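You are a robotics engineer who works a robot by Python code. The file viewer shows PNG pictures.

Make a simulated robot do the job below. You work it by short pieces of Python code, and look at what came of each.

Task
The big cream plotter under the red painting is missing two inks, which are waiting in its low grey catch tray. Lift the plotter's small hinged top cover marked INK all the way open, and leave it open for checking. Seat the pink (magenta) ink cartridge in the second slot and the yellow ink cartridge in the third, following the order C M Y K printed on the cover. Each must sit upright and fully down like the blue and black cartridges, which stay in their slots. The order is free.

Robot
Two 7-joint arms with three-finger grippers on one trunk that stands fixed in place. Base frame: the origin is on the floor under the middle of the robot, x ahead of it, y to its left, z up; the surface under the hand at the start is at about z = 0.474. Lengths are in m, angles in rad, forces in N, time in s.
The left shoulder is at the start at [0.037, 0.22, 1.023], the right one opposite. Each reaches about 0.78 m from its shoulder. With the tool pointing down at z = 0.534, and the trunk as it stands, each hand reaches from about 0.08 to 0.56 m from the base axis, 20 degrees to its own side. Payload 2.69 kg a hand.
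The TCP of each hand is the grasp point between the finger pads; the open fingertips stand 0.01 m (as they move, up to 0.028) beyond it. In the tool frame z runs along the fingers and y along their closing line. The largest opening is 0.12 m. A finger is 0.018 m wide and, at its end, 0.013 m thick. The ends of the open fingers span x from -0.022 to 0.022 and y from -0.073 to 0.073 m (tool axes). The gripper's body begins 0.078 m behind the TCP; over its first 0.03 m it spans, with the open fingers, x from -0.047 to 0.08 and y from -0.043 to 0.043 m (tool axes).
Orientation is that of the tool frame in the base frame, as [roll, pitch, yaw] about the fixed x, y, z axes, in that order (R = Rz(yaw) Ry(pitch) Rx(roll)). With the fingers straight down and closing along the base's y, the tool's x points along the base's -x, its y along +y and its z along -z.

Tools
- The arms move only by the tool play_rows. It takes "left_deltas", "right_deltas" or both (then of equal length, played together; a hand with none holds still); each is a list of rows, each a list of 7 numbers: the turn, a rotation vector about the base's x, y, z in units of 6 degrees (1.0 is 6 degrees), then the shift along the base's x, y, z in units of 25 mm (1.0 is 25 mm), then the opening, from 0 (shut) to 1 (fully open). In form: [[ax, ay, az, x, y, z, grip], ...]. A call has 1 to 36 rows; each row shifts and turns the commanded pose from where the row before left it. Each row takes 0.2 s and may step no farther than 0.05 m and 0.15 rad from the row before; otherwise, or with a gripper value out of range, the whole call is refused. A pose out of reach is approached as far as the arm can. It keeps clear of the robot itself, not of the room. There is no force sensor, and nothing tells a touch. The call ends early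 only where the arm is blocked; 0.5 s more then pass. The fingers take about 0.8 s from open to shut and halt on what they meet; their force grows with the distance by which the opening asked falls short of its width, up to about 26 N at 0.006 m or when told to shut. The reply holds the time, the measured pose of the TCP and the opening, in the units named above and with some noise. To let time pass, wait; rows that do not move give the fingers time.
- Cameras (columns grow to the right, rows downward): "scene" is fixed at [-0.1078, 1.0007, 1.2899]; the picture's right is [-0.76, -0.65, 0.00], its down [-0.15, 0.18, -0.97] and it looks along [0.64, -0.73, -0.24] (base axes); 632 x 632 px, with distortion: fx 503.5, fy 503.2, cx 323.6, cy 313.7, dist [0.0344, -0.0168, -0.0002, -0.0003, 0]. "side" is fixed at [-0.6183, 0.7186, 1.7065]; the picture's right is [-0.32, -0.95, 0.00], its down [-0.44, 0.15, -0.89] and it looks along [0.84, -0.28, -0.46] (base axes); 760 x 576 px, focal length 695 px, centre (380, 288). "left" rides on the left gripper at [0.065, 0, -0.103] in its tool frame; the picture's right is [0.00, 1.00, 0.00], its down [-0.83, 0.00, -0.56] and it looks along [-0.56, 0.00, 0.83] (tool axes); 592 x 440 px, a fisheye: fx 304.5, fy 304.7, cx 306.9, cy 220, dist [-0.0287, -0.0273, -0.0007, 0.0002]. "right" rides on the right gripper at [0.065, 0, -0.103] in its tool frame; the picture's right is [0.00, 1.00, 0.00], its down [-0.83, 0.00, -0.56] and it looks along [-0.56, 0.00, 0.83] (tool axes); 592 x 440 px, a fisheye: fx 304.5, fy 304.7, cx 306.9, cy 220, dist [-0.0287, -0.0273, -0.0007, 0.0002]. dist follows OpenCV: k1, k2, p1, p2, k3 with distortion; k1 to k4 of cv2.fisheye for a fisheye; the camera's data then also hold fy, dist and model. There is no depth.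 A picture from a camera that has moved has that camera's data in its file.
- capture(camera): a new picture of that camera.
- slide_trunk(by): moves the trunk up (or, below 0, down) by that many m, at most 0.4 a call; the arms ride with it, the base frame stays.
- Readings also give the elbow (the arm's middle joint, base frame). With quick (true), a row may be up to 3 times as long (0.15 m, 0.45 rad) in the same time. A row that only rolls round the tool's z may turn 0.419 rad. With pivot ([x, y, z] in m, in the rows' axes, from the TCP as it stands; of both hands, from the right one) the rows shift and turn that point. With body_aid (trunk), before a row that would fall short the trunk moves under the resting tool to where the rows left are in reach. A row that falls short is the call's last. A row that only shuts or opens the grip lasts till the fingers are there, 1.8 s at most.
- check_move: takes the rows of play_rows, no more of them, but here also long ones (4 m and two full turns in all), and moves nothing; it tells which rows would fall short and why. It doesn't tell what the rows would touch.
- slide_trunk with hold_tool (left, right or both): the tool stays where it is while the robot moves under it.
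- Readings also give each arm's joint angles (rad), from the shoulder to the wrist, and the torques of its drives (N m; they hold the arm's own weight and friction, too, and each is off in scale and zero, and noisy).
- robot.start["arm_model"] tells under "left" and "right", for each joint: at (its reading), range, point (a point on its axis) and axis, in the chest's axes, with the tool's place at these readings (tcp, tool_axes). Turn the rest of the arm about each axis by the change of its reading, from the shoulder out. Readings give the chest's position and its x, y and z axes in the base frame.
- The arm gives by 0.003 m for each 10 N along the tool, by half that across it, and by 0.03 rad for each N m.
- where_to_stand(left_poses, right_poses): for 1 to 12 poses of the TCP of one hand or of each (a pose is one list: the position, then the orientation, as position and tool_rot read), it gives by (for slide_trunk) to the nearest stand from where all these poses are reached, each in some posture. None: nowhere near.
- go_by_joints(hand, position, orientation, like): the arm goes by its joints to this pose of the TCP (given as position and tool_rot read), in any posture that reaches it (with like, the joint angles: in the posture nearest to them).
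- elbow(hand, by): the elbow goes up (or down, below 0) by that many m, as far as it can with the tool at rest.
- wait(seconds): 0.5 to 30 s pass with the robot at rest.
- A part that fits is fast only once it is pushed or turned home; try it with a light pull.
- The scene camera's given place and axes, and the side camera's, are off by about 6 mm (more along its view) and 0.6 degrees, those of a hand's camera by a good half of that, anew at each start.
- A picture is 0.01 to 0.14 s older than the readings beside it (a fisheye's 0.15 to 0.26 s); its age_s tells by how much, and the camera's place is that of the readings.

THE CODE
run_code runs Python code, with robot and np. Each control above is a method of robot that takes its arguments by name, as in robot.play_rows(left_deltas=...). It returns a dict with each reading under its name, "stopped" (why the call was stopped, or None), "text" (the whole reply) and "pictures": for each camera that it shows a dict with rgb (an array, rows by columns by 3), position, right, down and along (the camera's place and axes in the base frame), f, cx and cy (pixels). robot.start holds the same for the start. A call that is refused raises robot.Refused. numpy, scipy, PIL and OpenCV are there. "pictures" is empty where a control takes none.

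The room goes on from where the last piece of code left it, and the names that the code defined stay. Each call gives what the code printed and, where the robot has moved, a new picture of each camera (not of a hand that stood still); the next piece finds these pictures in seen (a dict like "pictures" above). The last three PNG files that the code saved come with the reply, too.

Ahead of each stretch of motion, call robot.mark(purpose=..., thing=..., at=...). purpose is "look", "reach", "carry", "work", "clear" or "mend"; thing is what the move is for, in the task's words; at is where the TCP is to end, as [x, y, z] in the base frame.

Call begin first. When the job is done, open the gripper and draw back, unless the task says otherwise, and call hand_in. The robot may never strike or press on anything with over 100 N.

Request:
begin()

```text
The code runs in /workdir/runs/start0.
t: 0.0
left_position: [0.3405, 0.22, 1.1424]
left_tool_rot: [-3.141, 0.002, 3.141]
left_width: 0.12
left_joint angles: [2.96, 0.672, 1.253, 1.459, -0.796, -2.011, 0.834]
left_joint torques: [9.07, -3.14, 4.69, -3.84, 0.0, -0.07, -0.02]
left_elbow: [0.1658, 0.3779, 1.2309]
right_position: [0.3441, -0.2188, 1.1377]
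right_tool_rot: [3.141, 0.0, -3.141]
right_width: 0.1201
right_joint angles: [2.96, 0.668, 1.229, 1.463, -0.798, -1.991, 0.82]
right_joint torques: [11.05, -2.26, 4.4, -3.59, 0.07, 0.02, -0.05]
right_elbow: [0.1681, -0.3794, 1.2316]
trunk travel left (down, up): [-0.388, 0.05]
chest position: [0.0176, 0.0005, 1.0287]
chest axes: [[0.9411, 0.0, -0.3382], [0.0, 1.0, 0.0], [0.3382, 0.0, 0.9411]]
at 0 s; pictures: scene, right, left, side
```

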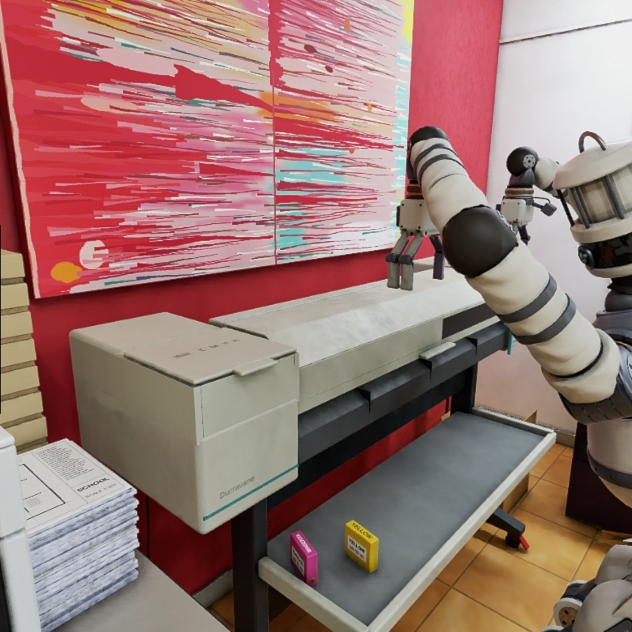

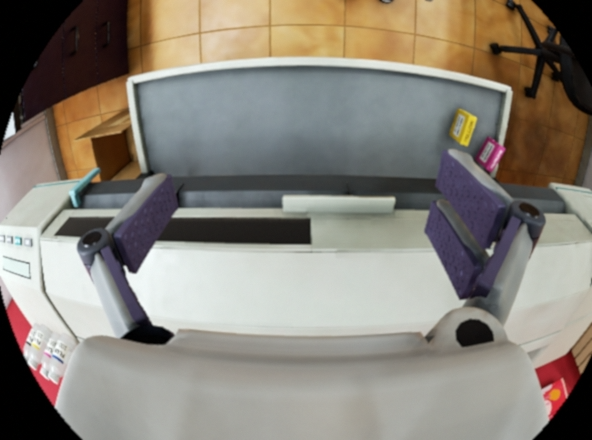

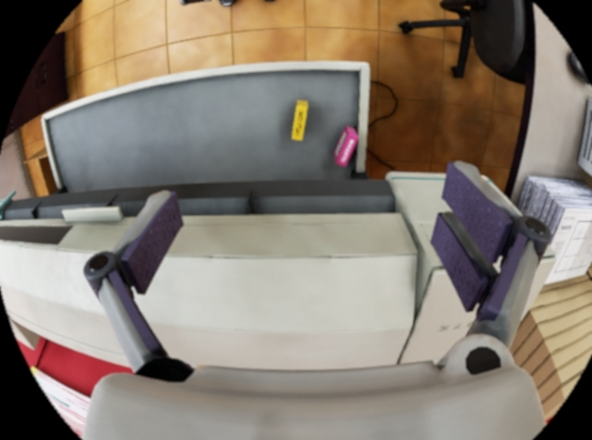

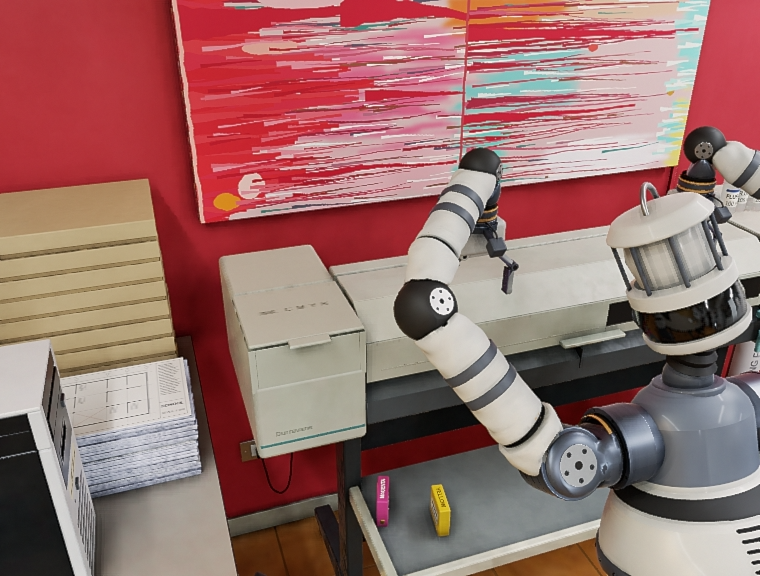

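```python
import cv2, json
from PIL import Image
S=robot.start
print(S.keys())
for k,v in S['pictures'].items():
    print(k,{a:(b if a!='rgb' else b.shape) for a,b in v.items()})
print(S['arm_model'])
def crop(p,box,s=4,name='c.png',grid=20):
    x0,y0,x1,y1=box
    im=np.array(p['rgb'])[y0:y1,x0:x1]
    im=cv2.resize(im,None,fx=s,fy=s,interpolation=cv2.INTER_CUBIC)
    im=np.ascontiguousarray(im)
    if grid:
        for x in range((x0//grid+1)*grid,x1,grid):
            X=int((x-x0+0.5)*s); cv2.line(im,(X,0),(X,8),(0,255,0),1); cv2.putText(im,str(x),(X-12,20),0,0.35,(0,200,0),1)
        for y in range((y0//grid+1)*grid,y1,grid):
            Y=int((y-y0+0.5)*s); cv2.line(im,(0,Y),(8,Y),(0,255,0),1); cv2.putText(im,str(y),(10,Y+4),0,0.35,(0,200,0),1)
    Image.fromarray(im).save(name)
P0=S['pictures']
crop(P0['scene'],(60,295,320,545),4,'a.png')
crop(P0['side'],(200,230,400,470),4,'b.png')
crop(P0['scene'],(250,490,410,610),6,'c.png')
```

```text
dict_keys(['stopped', 'text', 't', 'left_position', 'left_tool_rot', 'left_width', 'left_joint angles', 'left_joint torques', 'left_elbow', 'right_position', 'right_tool_rot', 'right_width', 'right_joint angles', 'right_joint torques', 'right_elbow', 'trunk travel left (down, up)', 'chest position', 'chest axes', 'pictures', 'arm_model'])
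scene {'position': array([-0.1078,  1.0007,  1.2899]), 'right': array([-0.7561, -0.6545,  0.    ]), 'down': array([-0.1548,  0.1788, -0.9716]), 'along': array([ 0.6359, -0.7346, -0.2365]), 'f': 503.5, 'cx': 323.6, 'cy': 313.7, 'fy': 503.2, 'dist': array([ 0.0344, -0.0168, -0.0002, -0.0003,  0.    ]), 'model': 'radial', 'age_s': 0.098, 'rgb': (632, 632, 3)}
right {'position': array([ 0.2804, -0.2204,  1.2387]), 'right': array([-5.6e-03,  1.0e+00,  1.0e-04]), 'down': array([0.8321, 0.0046, 0.5546]), 'along': array([ 0.5546,  0.0032, -0.8321]), 'f': 304.5, 'cx': 306.9, 'cy': 220.0, 'fy': 304.7, 'dist': array([-0.0287, -0.0273, -0.0007,  0.0002]), 'model': 'fisheye', 'age_s': 0.214, 'rgb': (440, 592, 3)}
left {'position': array([0.2753, 0.2202, 1.246 ]), 'right': array([ 0.0039,  1.    , -0.002 ]), 'down': array([ 0.8297, -0.0022,  0.5582]), 'along': array([ 0.5581, -0.0038, -0.8297]), 'f': 304.5, 'cx': 306.9, 'cy': 220.0, 'fy': 304.7, 'dist': array([-0.0287, -0.0273, -0.0007,  0.0002]), 'model': 'fisheye', 'age_s': 0.253, 'rgb': (440, 592, 3)}
side {'position': array([-0.6183,  0.7186,  1.7065]), 'right': array([-0.3185, -0.9479,  0.    ]), 'down': array([-0.4366,  0.1467, -0.8876]), 'along': array([ 0.8414, -0.2827, -0.4606]), 'f': 695.4, 'cx': 380.0, 'cy': 288.0, 'age_s': 0.081, 'rgb': (576, 760, 3)}
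{'left': {'at': [2.96008, 0.67178, 1.25297, 1.45875, -0.79552, -2.0101, 0.83427], 'range': [[-1.15192, 2.96706], [-0.40143, 2.56563], [-2.56563, 2.56563], [0.03491, 2.51327], [-2.86234, 2.86234], [-2.00713, 2.00713], [-3.00197, 3.00197]], 'point': [[0.02, 0.1542, 0.0], [0.02, 0.2202, 0.0], [0.0324, 0.2746, 0.0673], [0.0729, 0.3804, 0.239], [0.1123, 0.3427, 0.3113], [0.1904, 0.2204, 0.4224], [0.2091, 0.2203, 0.3707]], 'axis': [[0.0, -1.0, 0.0], [-0.9836, 0.0, 0.1806], [-0.1414, -0.6224, -0.7698], [0.8992, 0.2446, -0.3628], [-0.4273, 0.6693, -0.6079], [-0.6966, -0.6723, -0.2506], [-0.3399, 0.0017, 0.9405]], 'slides': [False, False, False, False, False, False, False], 'tcp': [0.2653, 0.22, 0.2152], 'tool_axes': [[-0.9405, -0.0007, -0.3399], [-0.0001, 1.0, -0.0018], [0.3399, -0.0017, -0.9405]]}, 'right': {'at': [2.96008, 0.66933, 1.22924, 1.46276, -0.79744, -1.99107, 0.8203], 'range': [[-1.15192, 2.96706], [-0.40143, 2.56563], [-2.56563, 2.56563], [0.03491, 2.51327], [-2.86234, 2.86234], [-2.00713, 2.00713], [-3.00197, 3.00197]], 'point': [[0.02, -0.1542, 0.0], [0.02, -0.2202, 0.0], [0.0324, -0.2744, 0.0674], [0.0736, -0.38, 0.2392], [0.1147, -0.3422, 0.3105], [0.1966, -0.2202, 0.4192], [0.2152, -0.2202, 0.3674]], 'axis': [[0.0, -1.0, 0.0], [0.9836, 0.0, -0.1806], [0.1416, -0.6204, 0.7714], [-0.8892, 0.2627, 0.3746], [0.4478, 0.6677, 0.5947], [0.6883, -0.6819, 0.2474], [0.3383, 0.0, -0.941]], 'slides': [False, False, False, False, False, False, False], 'tcp': [0.2712, -0.2202, 0.2118], 'tool_axes': [[-0.941, -0.0001, -0.3383], [-0.0001, 1.0, 0.0], [0.3383, 0.0, -0.941]]}}
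at 0 s; pictures: a.png, b.png, c.png
```

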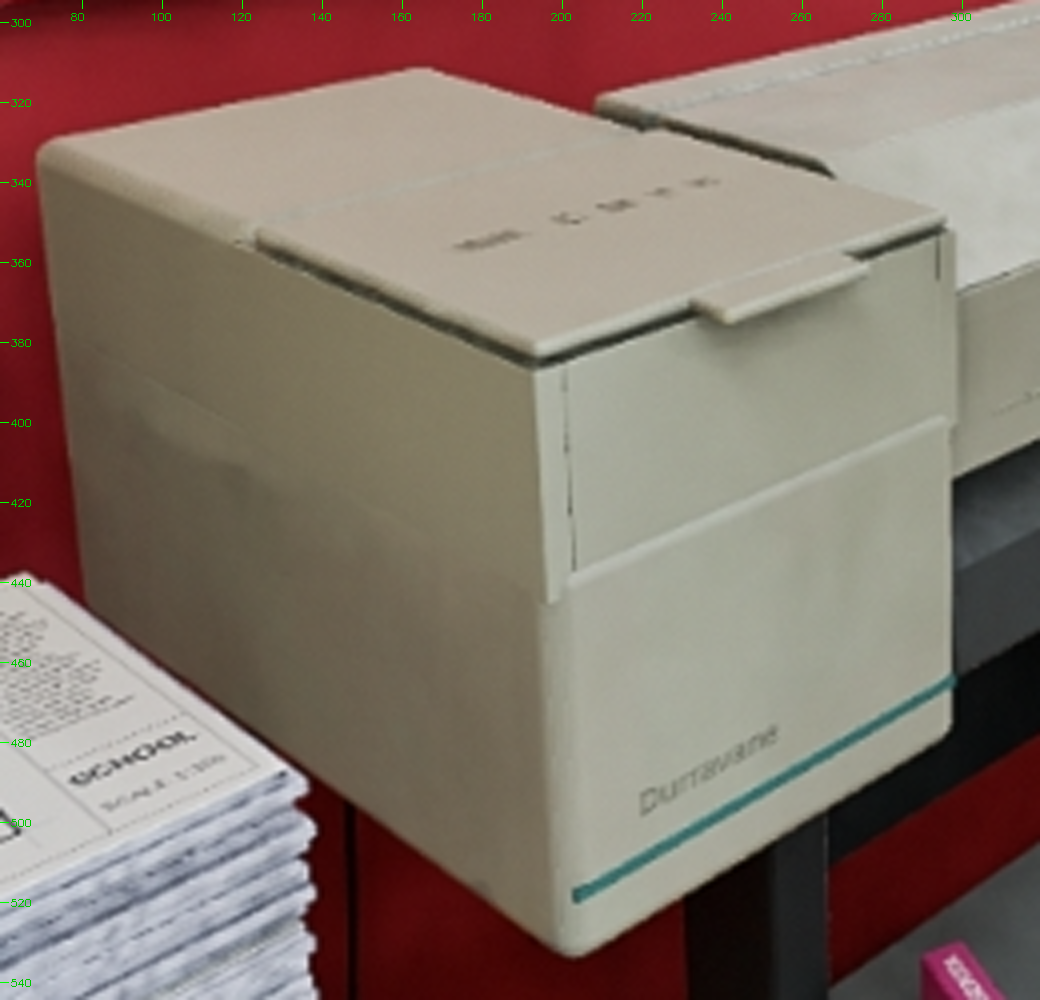

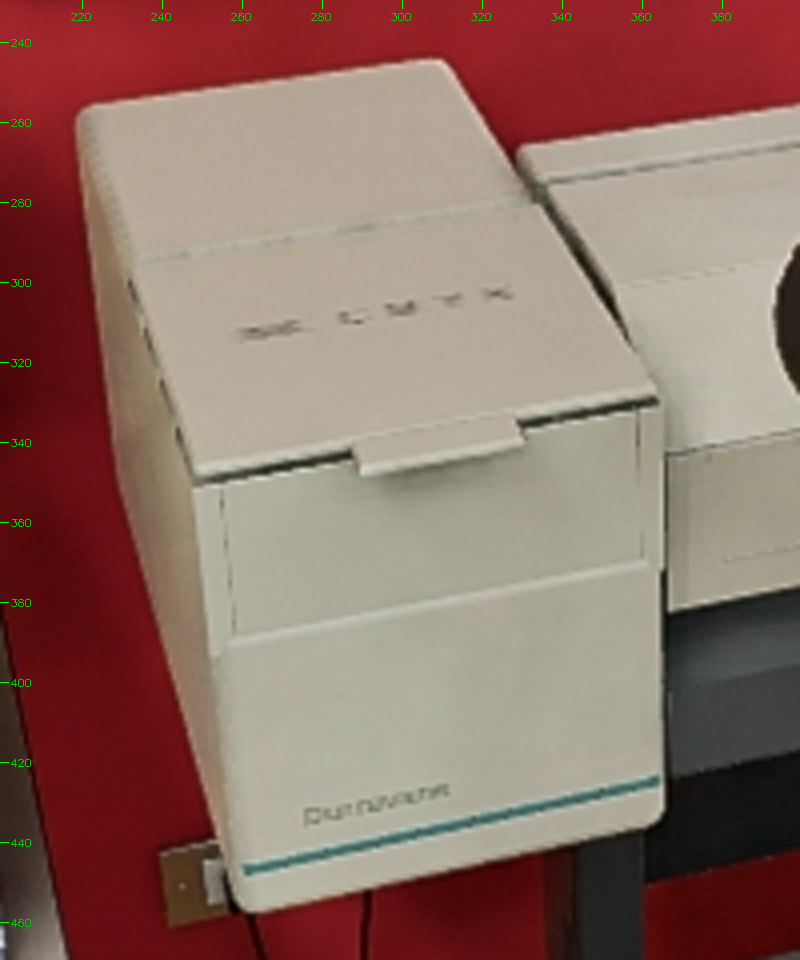

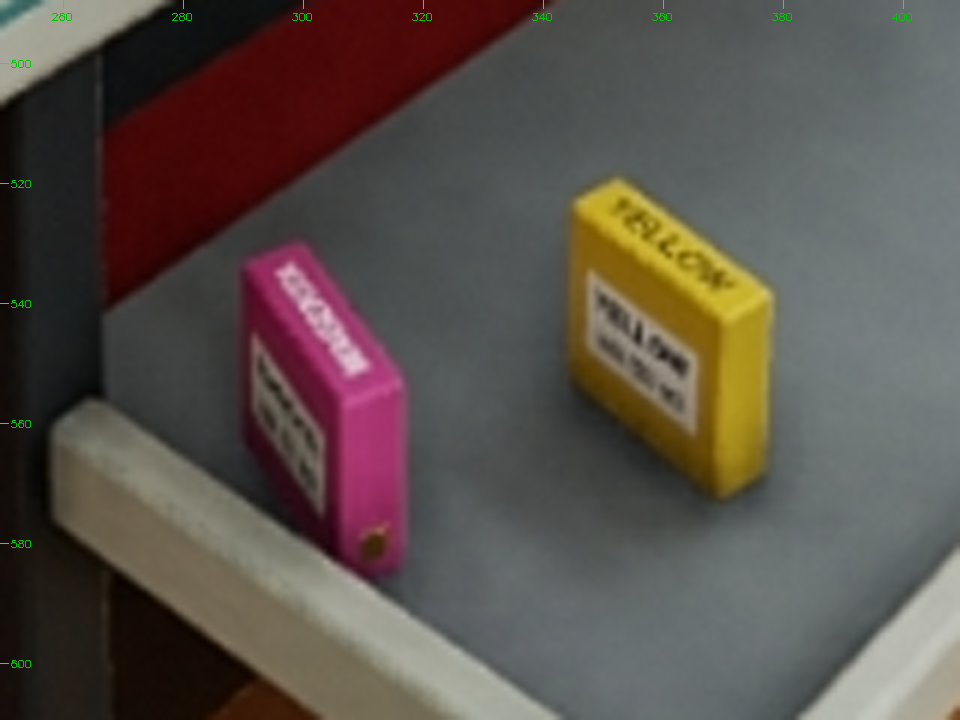

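```python
from scipy.spatial.transform import Rotation as Rot
np.set_printoptions(precision=4,suppress=True,linewidth=150)
def Kof(p): return np.array([[p['f'],0,p['cx']],[0,p.get('fy',p['f']),p['cy']],[0,0,1.]])
def Rof(p):
    R=np.array([p['right'],p['down'],p['along']],float).T
    u,_,vt=np.linalg.svd(R); return u@vt
def ray(p,uv):
    pt=np.array([[uv]],float); K=Kof(p)
    if p.get('model')=='fisheye': n=cv2.fisheye.undistortPoints(pt,K,np.array(p['dist'],float))[0,0]
    elif 'dist' in p: n=cv2.undistortPoints(pt,K,np.array(p['dist'],float))[0,0]
    else: n=np.array([(uv[0]-p['cx'])/p['f'],(uv[1]-p['cy'])/p['f']])
    d=Rof(p)@np.array([n[0],n[1],1.]); return np.array(p['position'],float),d/np.linalg.norm(d)
def proj(p,X):
    X=np.atleast_2d(np.array(X,float)); c=(X-np.array(p['position']))@Rof(p); K=Kof(p)
    if p.get('model')=='fisheye':
        r=np.hypot(c[:,0],c[:,1]); th=np.arctan2(r,c[:,2]); k=p['dist']
        td=th*(1+k[0]*th**2+k[1]*th**4+k[2]*th**6+k[3]*th**8)
        return np.stack([K[0,0]*td*c[:,0]/r+K[0,2],K[1,1]*td*c[:,1]/r+K[1,2]],1)
    d=np.array(p.get('dist',np.zeros(5)),float)
    return cv2.projectPoints(c,np.zeros(3),np.zeros(3),K,d)[0][:,0]
def tri(obs):
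    A=np.zeros((3,3));b=np.zeros(3)
    rs=[ray(p,uv) for p,uv in obs]
    for o,d in rs:
        M=np.eye(3)-np.outer(d,d);A+=M;b+=M@o
    X=np.linalg.solve(A,b)
    return X,np.array([np.linalg.norm(np.cross(X-o,d)) for o,d in rs])
def onz(p,uv,z,ax=2):
    o,d=ray(p,uv);return o+d*(z-o[ax])/d[ax]
sc,sd,L,Rr=P0['scene'],P0['side'],P0['left'],P0['right']
def A(x,y): return (60+x/4-.5,295+y/4-.5)
def B(x,y): return (200+x/4-.5,230+y/4-.5)
pts={'cover FL':(A(537,347),B(197,470)),'cover FR':(A(946,217),B(657,390)),'cover BL':(A(256,231),B(135,263)),'cover BR':(A(655,128),B(540,203)),
'tab FL':(A(728,314),B(362,466)),'tab FR':(A(869,266),B(524,436)),'tab BL':(A(692,299),B(353,444)),'tab BR':(A(843,251),B(515,416)),
'stripe L':(A(574,896),B(246,871)),'stripe R':(A(955,680),B(660,780)),'backL':(A(45,145),B(82,108)),'backR':(A(425,68),B(442,60)),
'C':(A(567,218),B(353,318)),'M':(A(615,206),B(402,309)),'K':(A(703,182),B(497,293))}
for k,(a,b) in pts.items(): print(k,*tri([(sc,a),(sd,b)]))
crop(sd,(340,455,470,555),7,'a.png',10)
crop(L,(270,80,400,190),7,'b.png',10)
crop(Rr,(420,85,530,190),7,'c.png',10)
```

```text
cover FL [0.4881 0.6016 1.0203] [0.0002 0.0002]
cover FR [0.4992 0.3763 1.0137] [0.0008 0.0008]
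cover BL [0.6948 0.5999 1.0218] [0.0021 0.0021]
cover BR [0.7023 0.3799 1.0198] [0.0003 0.0003]
tab FL [0.4698 0.5282 1.0176] [0.0012 0.0012]
tab FR [0.4733 0.4498 1.0161] [0.0015 0.0015]
tab BL [0.4907 0.5283 1.0182] [0.0005 0.0005]
tab BR [0.4881 0.4503 1.0192] [0.0011 0.0011]
stripe L [0.4889 0.5979 0.7871] [0.0032 0.0032]
stripe R [0.492  0.38   0.7844] [0.0015 0.0015]
backL [0.8926 0.6023 1.0246] [0.0022 0.0022]
backR [0.9028 0.3865 1.0217] [0.0008 0.0008]
C [0.6045 0.5043 1.0217] [0.0001 0.0001]
M [0.6051 0.4787 1.0215] [0.0007 0.0007]
K [0.6052 0.4288 1.0216] [0.001 0.001]
at 0 s; pictures: a.png, b.png, c.png
```

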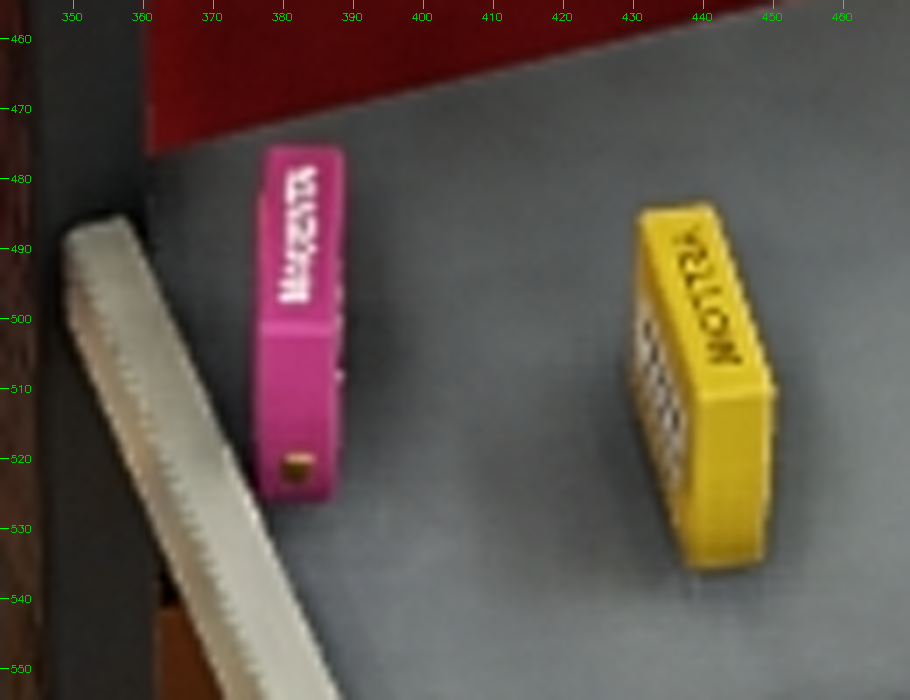

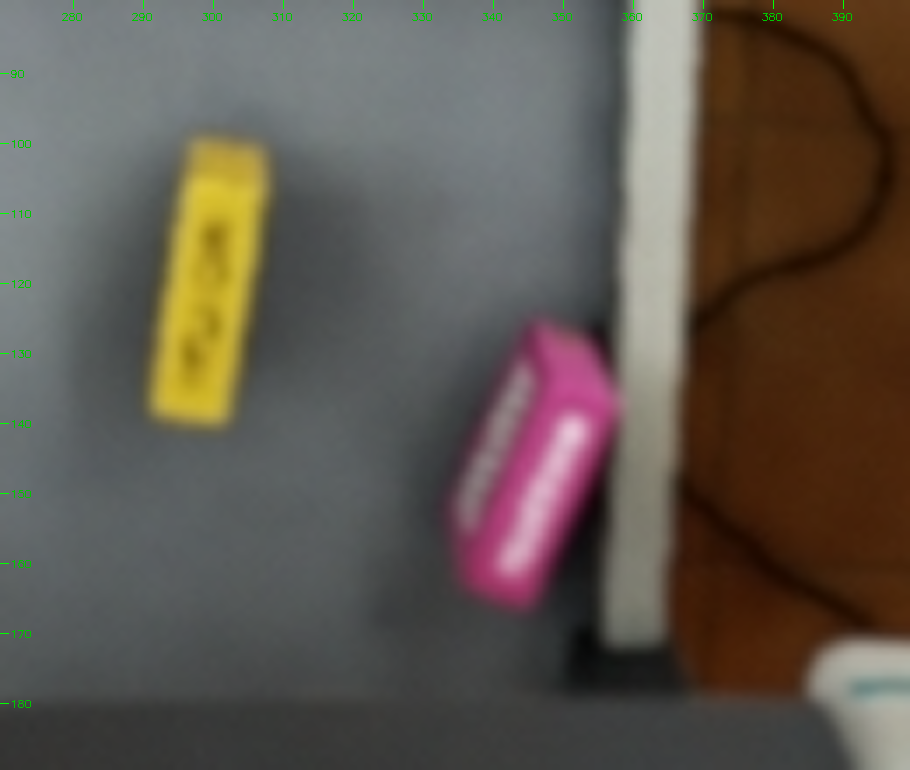

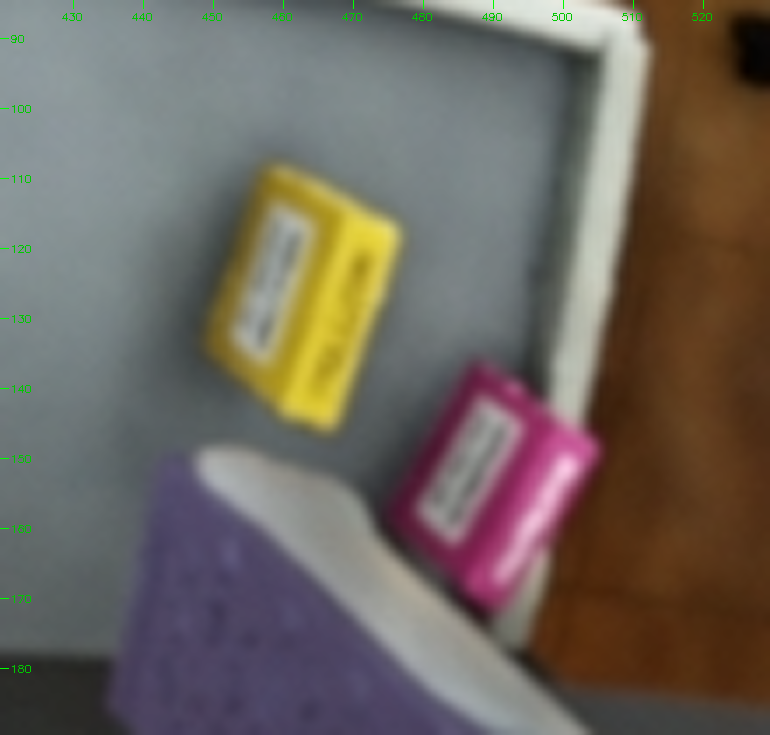

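```python
def C1(x,y): return (250+x/6-.5,490+y/6-.5)
def C2(x,y): return (340+x/7-.5,455+y/7-.5)
def C3(x,y): return (270+x/7-.5,80+y/7-.5)
def C4(x,y): return (420+x/7-.5,85+y/7-.5)
ob={'Y top near L':[(sc,C1(722,318)),(sd,C2(695,392)),(L,C3(268,185)),(Rr,C4(403,230))],
'Y top near R':[(sc,C1(774,293)),(sd,C2(773,386)),(L,C3(188,177)),(Rr,C4(345,203))],
'Y top far L':[(sc,C1(570,202)),(sd,C2(639,210)),(L,C3(228,428)),(Rr,C4(335,433))],
'Y top far R':[(sc,C1(620,177)),(sd,C2(712,203)),(L,C3(149,418)),(Rr,C4(282,415))],
'Y bot near R':[(sc,C1(767,475)),(sd,C2(764,565)),(L,C3(193,137)),(Rr,C4(268,162))],
'M top near L':[(sc,C1(340,402)),(sd,C2(260,327)),(L,C3(622,405)),(Rr,C4(602,447))],
'M top near R':[(sc,C1(405,380)),(sd,C2(340,329)),(L,C3(555,378)),(Rr,C4(555,420))],
'M top far L':[(sc,C1(241,262)),(sd,C2(266,146)),(L,C3(533,612)),(Rr,C4(500,612))],
'M top far R':[(sc,C1(302,241)),(sd,C2(345,147)),(L,C3(465,590)),(Rr,C4(462,590))],
'M bot near R':[(sc,C1(402,570)),(sd,C2(335,502)),(L,C3(535,318)),(Rr,C4(478,358))],
'rim end':[(sc,C1(92,398)),(sd,C2(128,215)),(L,C3(603,648))],
'tray corner':[(sc,(369,630)),(L,(368,63)),(Rr,(512,88))],
}
for k,o in ob.items(): print(k,*tri(o), tri(o[:2])[0])
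crop(sc,(270,270,560,560),4,'a.png')
crop(sd,(330,230,760,576),2,'b.png')
crop(L,(240,150,592,400),3,'c.png')
```

```text
Y top near L [0.4282 0.2228 0.55  ] [0.0067 0.0054 0.0025 0.0085] [0.4276 0.2294 0.5569]
Y top near R [0.4241 0.1966 0.5476] [0.0062 0.0061 0.0031 0.0104] [0.4227 0.2045 0.5556]
Y top far L [0.5122 0.2083 0.5492] [0.0052 0.0049 0.0032 0.0078] [0.5072 0.2161 0.5583]
Y top far R [0.5081 0.1826 0.5484] [0.0048 0.0058 0.0044 0.008 ] [0.5023 0.1919 0.5584]
Y bot near R [0.4244 0.1977 0.4722] [0.0057 0.005  0.005  0.0073] [0.4241 0.203  0.4765]
M top near L [0.5028 0.3448 0.5493] [0.0072 0.0053 0.0035 0.0082] [0.4987 0.3516 0.5585]
M top near R [0.4953 0.3198 0.5463] [0.0073 0.0051 0.0017 0.0086] [0.4913 0.3268 0.5562]
M top far L [0.5824 0.3154 0.5474] [0.0069 0.0058 0.0024 0.0095] [0.5724 0.3252 0.5622]
M top far R [0.5739 0.291  0.5473] [0.0064 0.0049 0.0027 0.0088] [0.5671 0.2988 0.5586]
M bot near R [0.494  0.3226 0.4727] [0.0067 0.0045 0.0031 0.0075] [0.4923 0.3276 0.4792]
rim end [0.6251 0.3539 0.4933] [0.0046 0.0057 0.0031] [0.6136 0.362  0.506 ]
tray corner [0.3243 0.364  0.5051] [0.0079 0.001  0.007 ] [0.3269 0.3656 0.5083]
at 0 s; pictures: a.png, b.png, c.png
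```

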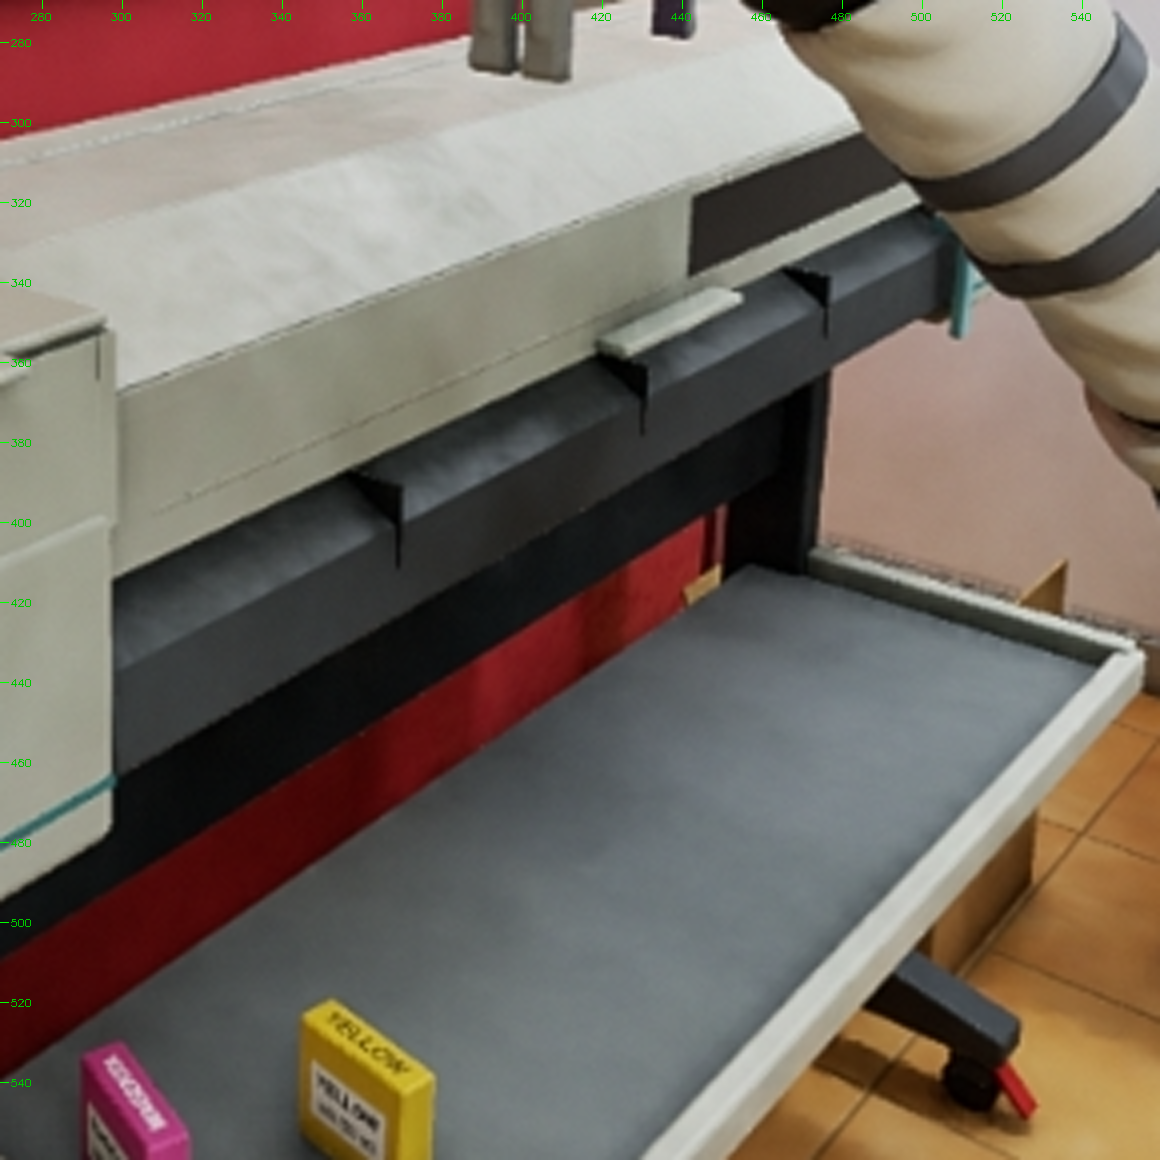

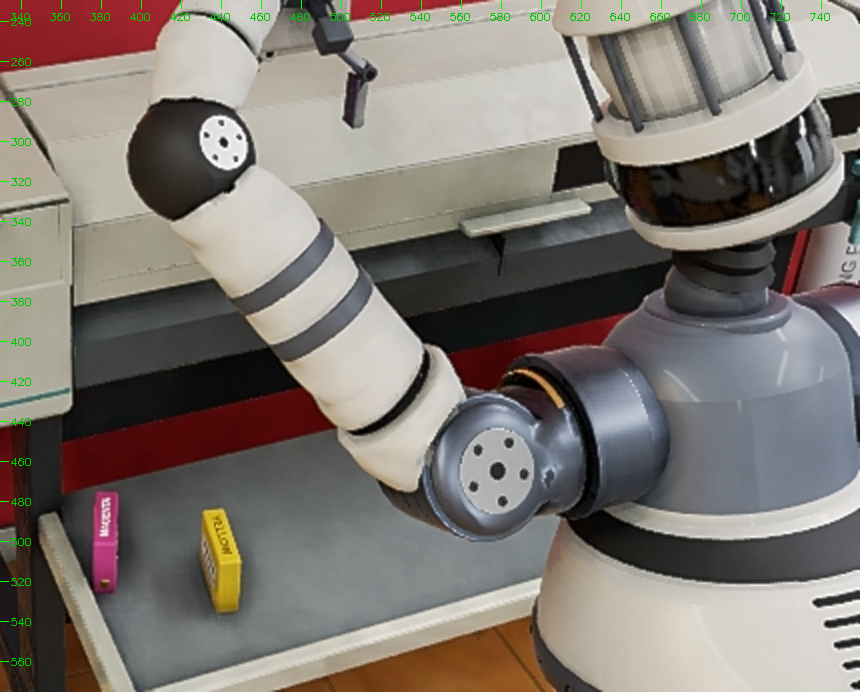

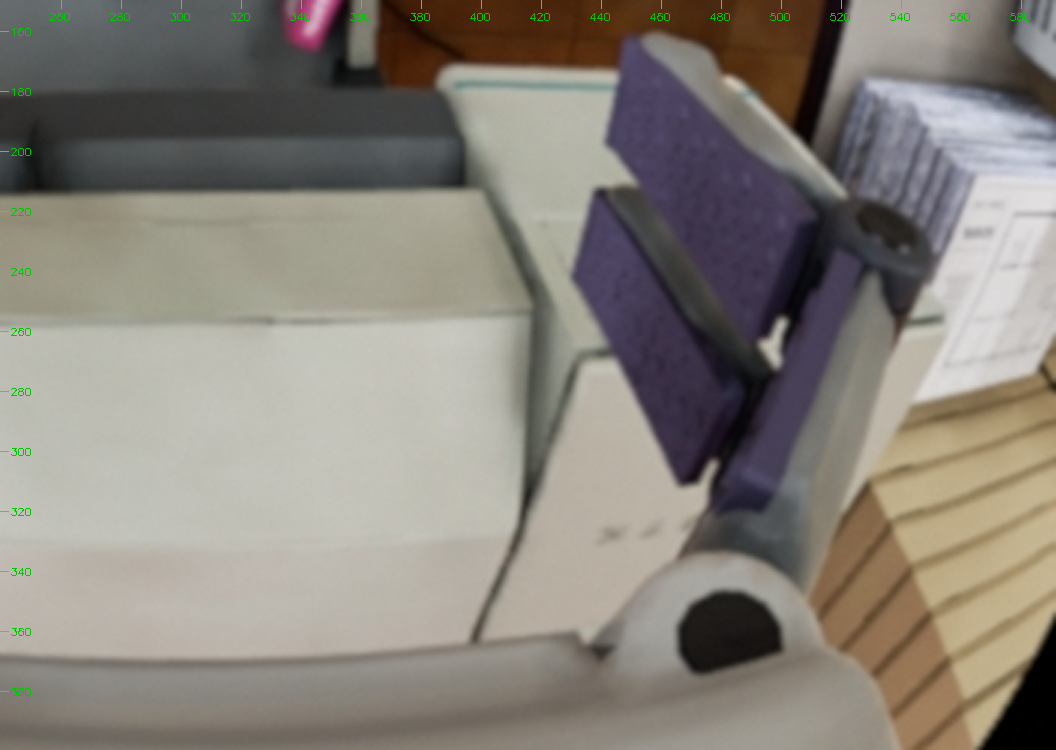

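```python
from scipy.optimize import least_squares
def A2(x,y): return (270+x/4-.5,270+y/4-.5)
def B2(x,y): return (330+x/2-.5,230+y/2-.5)
def L2(x,y): return (240+x/3-.5,150+y/3-.5)
allob={k:[(sc,a),(sd,b)] for k,(a,b) in pts.items() if k not in('backL','backR','stripe L')}
allob.update(ob)
allob['cover FR']+= [(L,L2(583,360))]
allob['K']+=[(L,L2(610,535))]
allob['stripe R']+=[(L,L2(455,85))]
allob['handle FL']=[(sc,A2(622,353)),(sd,B2(467,230)),(L,(122.5,208)),(Rr,(395,198))]
allob['handle FR']=[(sc,A2(741,295)),(sd,B2(590,208)),(L,(62,210)),(Rr,(282.5,196.5))]
allob['win top']=[(sc,A2(693,197)),(sd,B2(558,147)),(Rr,(311,244))]
allob['win bot']=[(sc,A2(690,276)),(sd,B2(554,192)),(Rr,(310.5,218))]
allob['tray far corner']=[(sc,A2(1142,652)),(L,(41,116)),(Rr,(127,78))]
allob['body top L']=[(sc,A2(118,392)),(sd,B2(75,226)),(L,L2(531,311))]
del allob['body top L']
cams=[sc,sd,L,Rr]
def adj(p,d):
    q=dict(p); R=Rot.from_rotvec(d[3:]).as_matrix()@Rof(p)
    q['position']=np.array(p['position'])+d[:3]; q['right'],q['down'],q['along']=R.T; return q
keys=list(allob)
X0=np.array([tri(allob[k])[0] for k in keys])
def idx(p): return [i for i,c in enumerate(cams) if c is p][0]
sig=np.array([[.005]*3+[.007]*3]*2+[[.003]*3+[.005]*3]*2)
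def res(x):
    D=x[:24].reshape(4,6);X=x[24:].reshape(-1,3);cs=[adj(c,d) for c,d in zip(cams,D)]
    r=[(D/sig).ravel()]
    for k,Xi in zip(keys,X):
        for p,uv in allob[k]: r.append((proj(cs[idx(p)],Xi)[0]-uv)/0.7)
    r.append([(X[keys.index('Y bot near R'),2]-.475)/.002,(X[keys.index('M bot near R'),2]-.475)/.002])
    return np.concatenate(r)
so=least_squares(res,np.r_[np.zeros(24),X0.ravel()],loss='soft_l1')
D=so.x[:24].reshape(4,6);print(D, so.cost)
XX=dict(zip(keys,so.x[24:].reshape(-1,3)))
for k in keys: print(k,XX[k])
scA,sdA,LA,RA=[adj(c,d) for c,d in zip(cams,D)]
print('rib top',*tri([(scA,A2(402,518)),(LA,L2(33,140))]))
print('rib bot',*tri([(scA,A2(398,608)),(LA,L2(40,92))]))
print('apron L top',*tri([(sdA,B2(76,342)),(LA,L2(463,135))]))
print('body bottom',*tri([(sdA,B2(76,304)),(LA,L2(482,188))]))
for n,uv in [('pod bottom R',B(655,822)),('pod bottom L',B(250,912))]: print(n,onz(sdA,uv,.495,0))
```

```text
[[-0.003   0.0029  0.002  -0.0041  0.009   0.0003]
 [ 0.0014 -0.0042 -0.0103  0.0011 -0.0045 -0.0068]
 [-0.0022 -0.0009  0.0001  0.0044  0.004  -0.0091]
 [ 0.0032  0.0012  0.0035  0.0002 -0.0019  0.0008]] 25.397724423483936
cover FL [0.5033 0.5895 1.0086]
cover FR [0.5052 0.3647 1.006 ]
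cover BL [0.7201 0.5858 1.0066]
cover BR [0.7198 0.3638 1.0083]
tab FL [0.4811 0.5161 1.0076]
tab FR [0.4822 0.4376 1.0074]
tab BL [0.503  0.5159 1.0078]
tab BR [0.4977 0.4379 1.0103]
stripe R [0.5009 0.3666 0.7724]
C [0.6216 0.4903 1.0099]
M [0.6211 0.4646 1.0101]
K [0.6215 0.4134 1.0104]
Y top near L [0.4247 0.2213 0.5524]
Y top near R [0.4205 0.1952 0.5499]
Y top far L [0.5082 0.2063 0.5512]
Y top far R [0.5042 0.1807 0.5502]
Y bot near R [0.4202 0.1965 0.4745]
M top near L [0.4997 0.3422 0.551 ]
M top near R [0.4918 0.3176 0.5488]
M top far L [0.5785 0.3127 0.5498]
M top far R [0.5701 0.2883 0.5494]
M bot near R [0.4904 0.3204 0.4748]
rim end [0.6196 0.35   0.4932]
tray corner [0.3215 0.3652 0.5071]
handle FL [ 0.4909 -0.0919  0.8767]
handle FR [ 0.4879 -0.251   0.8799]
win top [ 0.5113 -0.2126  0.9539]
win bot [ 0.5094 -0.213   0.8985]
tray far corner [ 0.3215 -0.7095  0.4953]
rib top [0.5028 0.1283 0.8317] [0.0003 0.0003]
rib bot [0.505  0.1235 0.7731] [0.0013 0.0013]
apron L top [0.505  0.3581 0.8284] [0.0007 0.0007]
body bottom [0.5094 0.3568 0.8735] [0.0001 0.0001]
pod bottom R [0.495  0.3722 0.7502]
pod bottom L [0.495  0.5869 0.7501]
at 0 s; pictures: none, as the robot has not moved
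```

```python
def RT(t,yaw=0,flip=True):
    R0=np.diag([1.,-1,-1]) if flip else np.diag([-1.,1,-1])
    return Rot.from_euler('z',yaw,degrees=True).as_matrix()@Rot.from_euler('y',-t,degrees=True).as_matrix()@R0
def eul(R): return Rot.from_matrix(R).as_euler('xyz')
def pose(p,R): return [float(v) for v in list(p)+list(eul(R))]
def wts(*ps):
    r=robot.where_to_stand(left_poses=[pose(*p) for p in ps]); return r['text']
for t in (0,15,25,35,45):
    print('bay',t,wts(((.59,.49,.98),RT(t))))
for p,t,y in [((.76,.45,1.18),100,15),((.78,.45,1.20),100,15),((.74,.43,1.12),95,15),((.46,.477,.975),90,0),((.52,.32,.53),35,-20),((.52,.32,.53),45,-20),((.45,.2,.53),35,-10)]:
    print(p,t,wts((p,RT(t,y))))
AM=S['arm_model']
def fk(q,hand='left',st=None):
    st=st or cur
    m=AM[hand]; R=np.eye(3);t=np.zeros(3);P=[]
    for i in range(7):
        p=np.array(m['point'][i]);a=np.array(m['axis'][i]);a=a/np.linalg.norm(a)
        P.append(R@p+t)
        Ri=Rot.from_rotvec(a*(q[i]-m['at'][i])).as_matrix()
        t=R@(p-Ri@p)+t;R=R@Ri
    P.append(R@np.array(m['tcp'])+t)
    C=np.array(st['chest axes']).T;c=np.array(st['chest position'])
    return np.array(P)@C.T+c, C@R@np.array(m['tool_axes']).T
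cur=S
print(fk(S['left_joint angles']))
```

```text
bay 0 by: None
bay 15 by: None
bay 25 by: None
bay 35 by: 0.0
bay 45 by: 0.0
(0.76, 0.45, 1.18) 100 by: None
(0.78, 0.45, 1.2) 100 by: None
(0.74, 0.43, 1.12) 95 by: 0.0
code5:8: UserWarning: Gimbal lock detected. Setting third angle to zero since it is not possible to uniquely determine all angles.
  r=robot.where_to_stand(left_poses=[pose(*p) for p in ps]); return r['text']
(0.46, 0.477, 0.975) 90 by: 0.0
(0.52, 0.32, 0.53) 35 by: -0.1
(0.52, 0.32, 0.53) 45 by: -0.1
(0.45, 0.2, 0.53) 35 by: 0.0
(array([[0.0364, 0.1547, 1.0219],
       [0.0364, 0.2207, 1.0219],
       [0.0709, 0.2751, 1.0811],
       [0.167 , 0.381 , 1.2289],
       [0.2286, 0.3433, 1.2836],
       [0.3396, 0.2209, 1.3618],
       [0.3397, 0.2209, 1.3068],
       [0.34  , 0.2208, 1.1414]]), array([[-1.0001, -0.0006,  0.0014],
       [-0.0006,  1.    , -0.0008],
       [-0.0014, -0.0007, -1.0001]]))
at 0 s; pictures: scene, side
```

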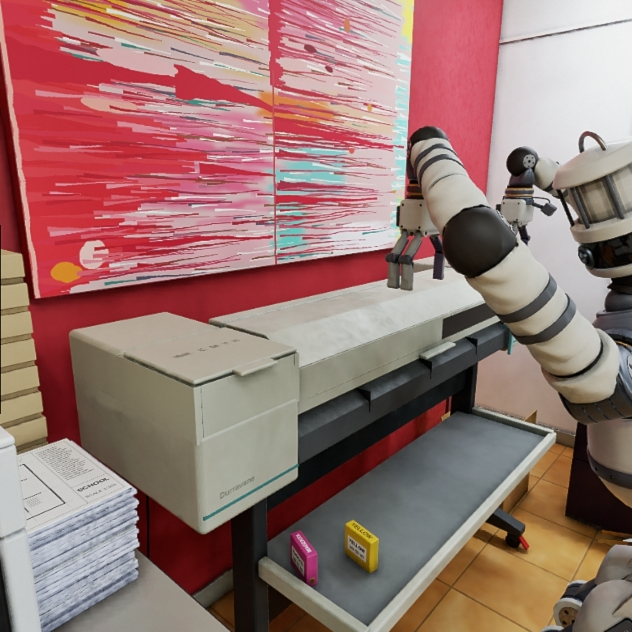

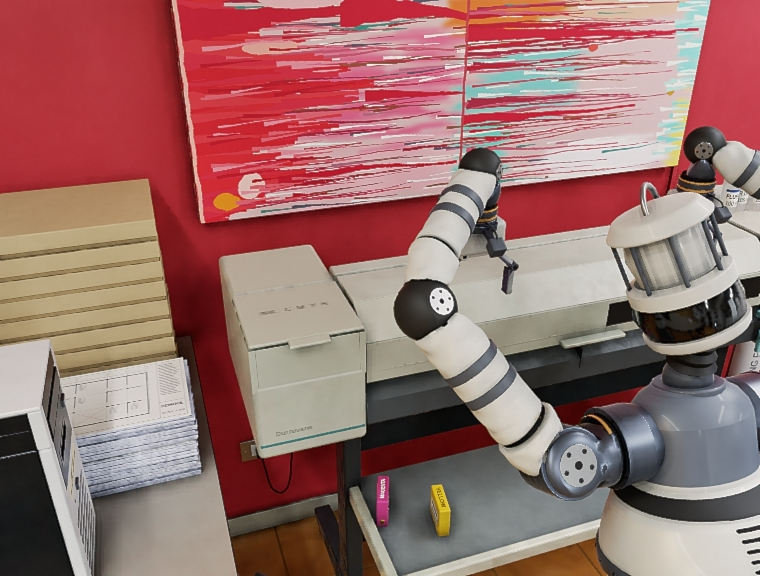

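```python
import warnings; warnings.filterwarnings('ignore')
from scipy.interpolate import CubicSpline, PchipInterpolator
from scipy.spatial.transform import Slerp
def tp(st=None,hand='left'):
    st=st or cur
    return np.array(st[hand+'_position'],float),Rot.from_euler('xyz',st[hand+'_tool_rot']).as_matrix()
def rows_from(poses,grips):
    out=[]
    for (p0,R0),(p1,R1),g in zip(poses[:-1],poses[1:],grips):
        rv=Rot.from_matrix(R1@R0.T).as_rotvec()
        out.append([float(v) for v in list(rv/np.radians(6))+list((np.array(p1)-p0)/.025)+[g]])
    return out
def ease(n,a=0.25):
    # trapezoid speed profile, n steps
    t=(np.arange(n)+.5)/n; v=np.minimum(1,np.minimum(t,1-t)/a+.25); return np.r_[0,np.cumsum(v)/v.sum()]
def Rpar(t,yaw,roll=0): return RT(t,yaw)@Rot.from_euler('z',roll,degrees=True).as_matrix()
rng=np.array(AM['left']['range'])
def ik(p,R,q0,hand='left',st=None,w=0.02):
    def f(q):
        P,Rq=fk(q,hand,st); return np.r_[(P[-1]-p)*10,Rot.from_matrix(Rq@R.T).as_rotvec()*3,w*(q-q0)]
    s=least_squares(f,np.clip(q0,rng[:,0]+1e-3,rng[:,1]-1e-3),bounds=(rng[:,0],rng[:,1]))
    return s.x,np.linalg.norm(s.fun[:6])
p0,R0=tp()
for sgn in (1,-1):
    n=27;s=ease(n,.15)
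    pe=np.array([.42,.477,.975])
    ps=[(p0+(pe-p0)*u,Rpar(90*u,0,sgn*180*(1-u))) for u in s]; ps[0]=(p0,R0)
    rows=rows_from(ps,[0.]*n)
    print(sgn,np.abs(np.linalg.norm(np.array(rows)[:,:3],axis=1)).max()*np.radians(6))
    print(robot.check_move(left_deltas=rows)['text'])
    q=np.array(cur['left_joint angles'])
    for i,(p,R) in enumerate(ps):
        q,e=ik(p,R,q)
        if i%4==3: print(i,q,round(e,3),fk(q)[0][3])
```

```text
1 0.14205577814205217
left hand would fall short: row 24 (row 24: joint 1, 7 at its end (1 is at the shoulder); short by 0.003 m and 0.052 rad; another posture of the arm reaches the last pose; with body_aid the robot looks for a place from which the rows are in reach)
3 [ 2.9671  0.7799  1.2833  1.5876 -0.9024 -1.9426  1.0762] 0.0 [0.1557 0.4062 1.2142]
7 [ 2.9671  1.0323  1.3348  1.8632 -1.1388 -1.8078  1.5866] 0.0 [0.1281 0.4566 1.1687]
11 [ 2.9671  1.3034  1.3349  2.1058 -1.3869 -1.6646  2.051 ] 0.0 [0.0936 0.4943 1.1084]
15 [ 2.9397  1.6049  1.3031  2.2907 -1.6568 -1.4804  2.4518] 0.0 [0.0519 0.5126 1.0328]
19 [ 2.9108  1.9201  1.1993  2.3757 -1.9153 -1.1938  2.7827] 0.0 [0.0043 0.5033 0.9535]
23 [ 2.9671  2.2142  1.0095  2.3156 -2.0506 -0.8362  3.002 ] 0.018 [-0.0277  0.468   0.8794]
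27 [ 2.9671  2.342   0.905   2.1676 -1.8907 -0.5125  3.002 ] 0.073 [-0.0412  0.445   0.8509]
-1 0.14205577814205217
every row is in reach
3 [ 2.963   0.7807  1.2893  1.5876 -0.9046 -1.9451  0.6053] 0.0 [0.1563 0.4063 1.2137]
7 [ 2.9478  1.0344  1.3596  1.8631 -1.145  -1.8176  0.1016] 0.0 [0.1301 0.4569 1.167 ]
11 [ 2.9274  1.3055  1.38    2.1056 -1.3923 -1.6758 -0.4532] 0.0 [0.0957 0.4944 1.1065]
15 [ 2.8916  1.6043  1.3503  2.2905 -1.6561 -1.4787 -1.0708] 0.0 [0.0516 0.5126 1.0332]
19 [ 2.8204  1.9092  1.2684  2.3757 -1.9092 -1.1614 -1.7441] 0.0 [-0.0009  0.5043  0.9607]
23 [ 2.7123  2.1301  1.1305  2.3201 -2.0928 -0.6854 -2.4128] 0.0 [-0.0478  0.4811  0.9185]
27 [ 2.6163  2.1702  1.0058  2.1901 -2.2259 -0.2633 -2.7831] 0.0 [-0.0643  0.4746  0.9172]
at 0 s; pictures: scene, side
```

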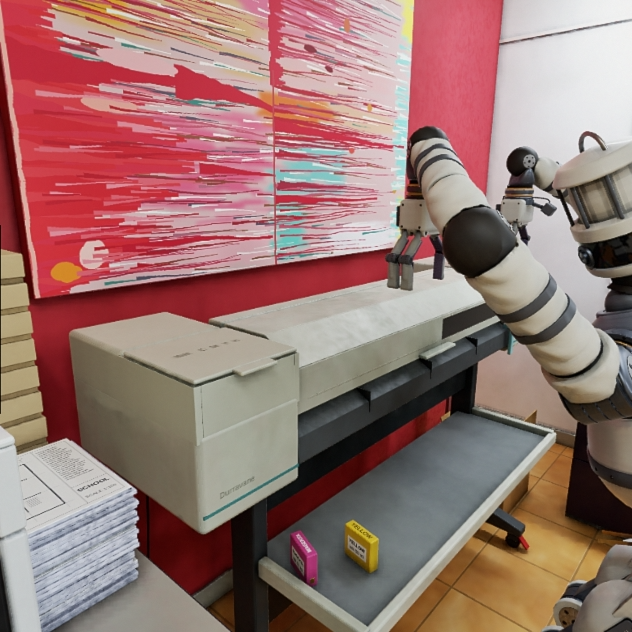

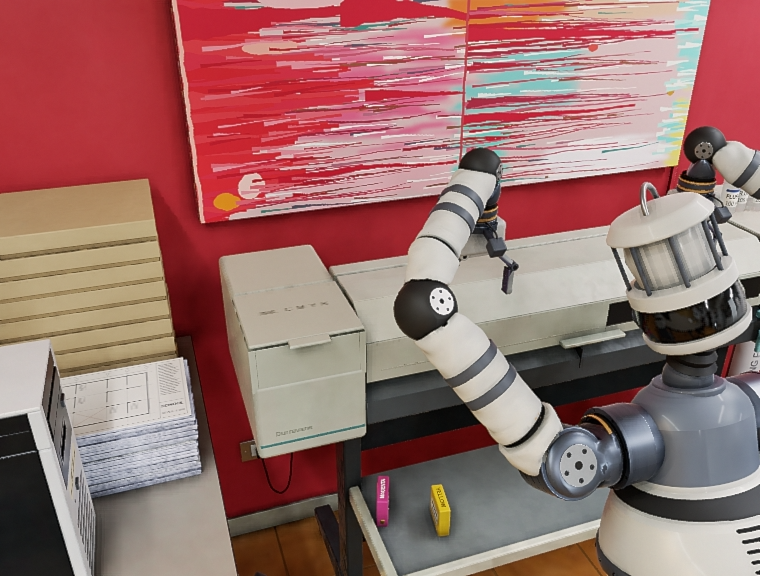

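```python
for uv in [(472,10),(478,50),(510,80)]:
    print(uv,[onz(LA,uv,z) for z in (.5,.7,.9)])
print('chair from right',[onz(RA,(562,60),z) for z in (.5,.7,.9)])
print('caster',tri([(LA,(405,27)),(RA,(496,47))]))
print('paper corner',*tri([(scA,(136,489)),(sdA,(193,415))]))
print('desk edge',[onz(LA,uv,.74) for uv in [(533,60),(512,190)]])
way=[((.42,.477,.975),90,0,0),((.465,.477,.975),90,0,0),((.49,.47,1.08),90,5,0),((.6,.45,1.15),95,10,0),((.75,.43,1.12),95,15,0),((.5,.44,1.08),50,0,0),((.38,.4,.95),45,0,0),((.36,.33,.7),45,-10,0),((.44,.35,.6),45,-20,0),((.52,.32,.53),45,-20,0)]
def chk(way,start=None,pre=[]):
    ps=[start or tp()]+pre+[(np.array(p),Rpar(t,y,r)) for p,t,y,r in way]
    print(robot.check_move(left_deltas=rows_from(ps,[0.3]*len(ps)))['text']); return ps
ps=chk(way,pre=[(p0+(pe-p0)*u,Rpar(90*u,0,-180*(1-u))) for u in (.25,.5,.75)])
q=np.array(cur['left_joint angles'])
for a,b in zip(ps[:-1],ps[1:]):
    sl=Slerp([0,1],Rot.from_matrix([a[1],b[1]]))
    for u in np.linspace(0,1,7)[1:]:
        q,e=ik(a[0]+(b[0]-a[0])*u,sl(u).as_matrix(),q)
    print(b[0],q,round(e,3),fk(q)[0][3])
```

```text
(472, 10) [array([0.1195, 0.6535, 0.5   ]), array([0.1607, 0.5371, 0.7   ]), array([0.2019, 0.4207, 0.9   ])]
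(478, 50) [array([0.2369, 0.6744, 0.5   ]), array([0.2466, 0.5524, 0.7   ]), array([0.2563, 0.4304, 0.9   ])]
(510, 80) [array([0.2997, 0.7999, 0.5   ]), array([0.2926, 0.6442, 0.7   ]), array([0.2855, 0.4886, 0.9   ])]
chair from right [array([0.1516, 0.6071, 0.5   ]), array([0.1871, 0.3845, 0.7   ]), array([0.2227, 0.1618, 0.9   ])]
caster (array([0.1752, 0.6027, 0.0511]), array([0.004, 0.004]))
paper corner [0.479  0.7063 0.896 ] [0.0019 0.0019]
desk edge [array([0.2291, 0.6779, 0.74  ]), array([0.5357, 0.6825, 0.74  ])]
left hand would fall short: row 8, 12, 13 (row 8: joint 3, 5 at its end (1 is at the shoulder); short by 0.038 m and 0.035 rad; another posture of the arm reaches the last pose; with body_aid the robot looks for a place from which the rows are in reach)
[0.3604 0.2843 1.1006] [ 2.9375  1.0562  1.3744  1.8839 -1.1669 -1.8117  0.0612] 0.0 [0.1286 0.4605 1.1619]
[0.3802 0.3485 1.0587] [ 2.9025  1.4893  1.3732  2.2303 -1.556  -1.5632 -0.8314] 0.0 [0.0694 0.5087 1.0617]
[0.4001 0.4128 1.0169] [ 2.7959  1.9551  1.2549  2.3768 -1.9463 -1.088  -1.8592] 0.0 [-0.0105  0.5007  0.9514]
[0.42  0.477 0.975] [ 2.5554  2.1494  1.0326  2.1901 -2.3161 -0.2308 -2.6711] 0.0 [-0.0664  0.4778  0.9274]
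[0.465 0.477 0.975] [ 2.8114  2.0433  0.8058  2.077  -2.435  -0.277  -2.5842] 0.0 [-0.0197  0.4893  0.9204]
[0.49 0.47 1.08] [ 2.9671  1.8038  0.8898  2.078  -2.4475 -0.5905 -2.3662] 0.0 [0.0291 0.5091 0.9733]
[0.6  0.45 1.15] [ 2.6877  1.2539  0.9878  1.7064 -2.8623 -0.5725 -1.6724] 0.0 [0.1284 0.49   1.0897]
[0.75 0.43 1.12] [ 1.9791  0.6974  1.8381  0.852  -2.8623 -0.4301 -2.0839] 0.099 [0.2762 0.3868 1.0446]
[0.5  0.44 1.08] [ 2.2784  1.3397  1.8496  1.6699 -1.7068 -1.3647 -2.8134] 0.0 [0.1208 0.4979 1.0622]
[0.38 0.4  0.95] [ 2.1636  1.8113  1.7169  2.3341 -1.7484 -1.2138 -2.5772] 0.0 [-0.0055  0.5102  1.0155]
[0.36 0.33 0.7 ] [ 2.5881  1.7866  0.2418  2.329  -2.8623 -0.632  -2.1152] 0.001 [0.0099 0.5066 0.9657]
[0.44 0.35 0.6 ] [ 2.9671  2.059  -0.0594  1.929  -2.3606 -0.3681 -3.002 ] 0.653 [-0.0076  0.4771  0.8881]
[0.52 0.32 0.53] [ 2.9671  2.2751 -0.0753  1.8957 -2.581  -0.3376 -3.002 ] 1.669 [-0.0335  0.4412  0.8429]
at 0 s; pictures: scene, side
```

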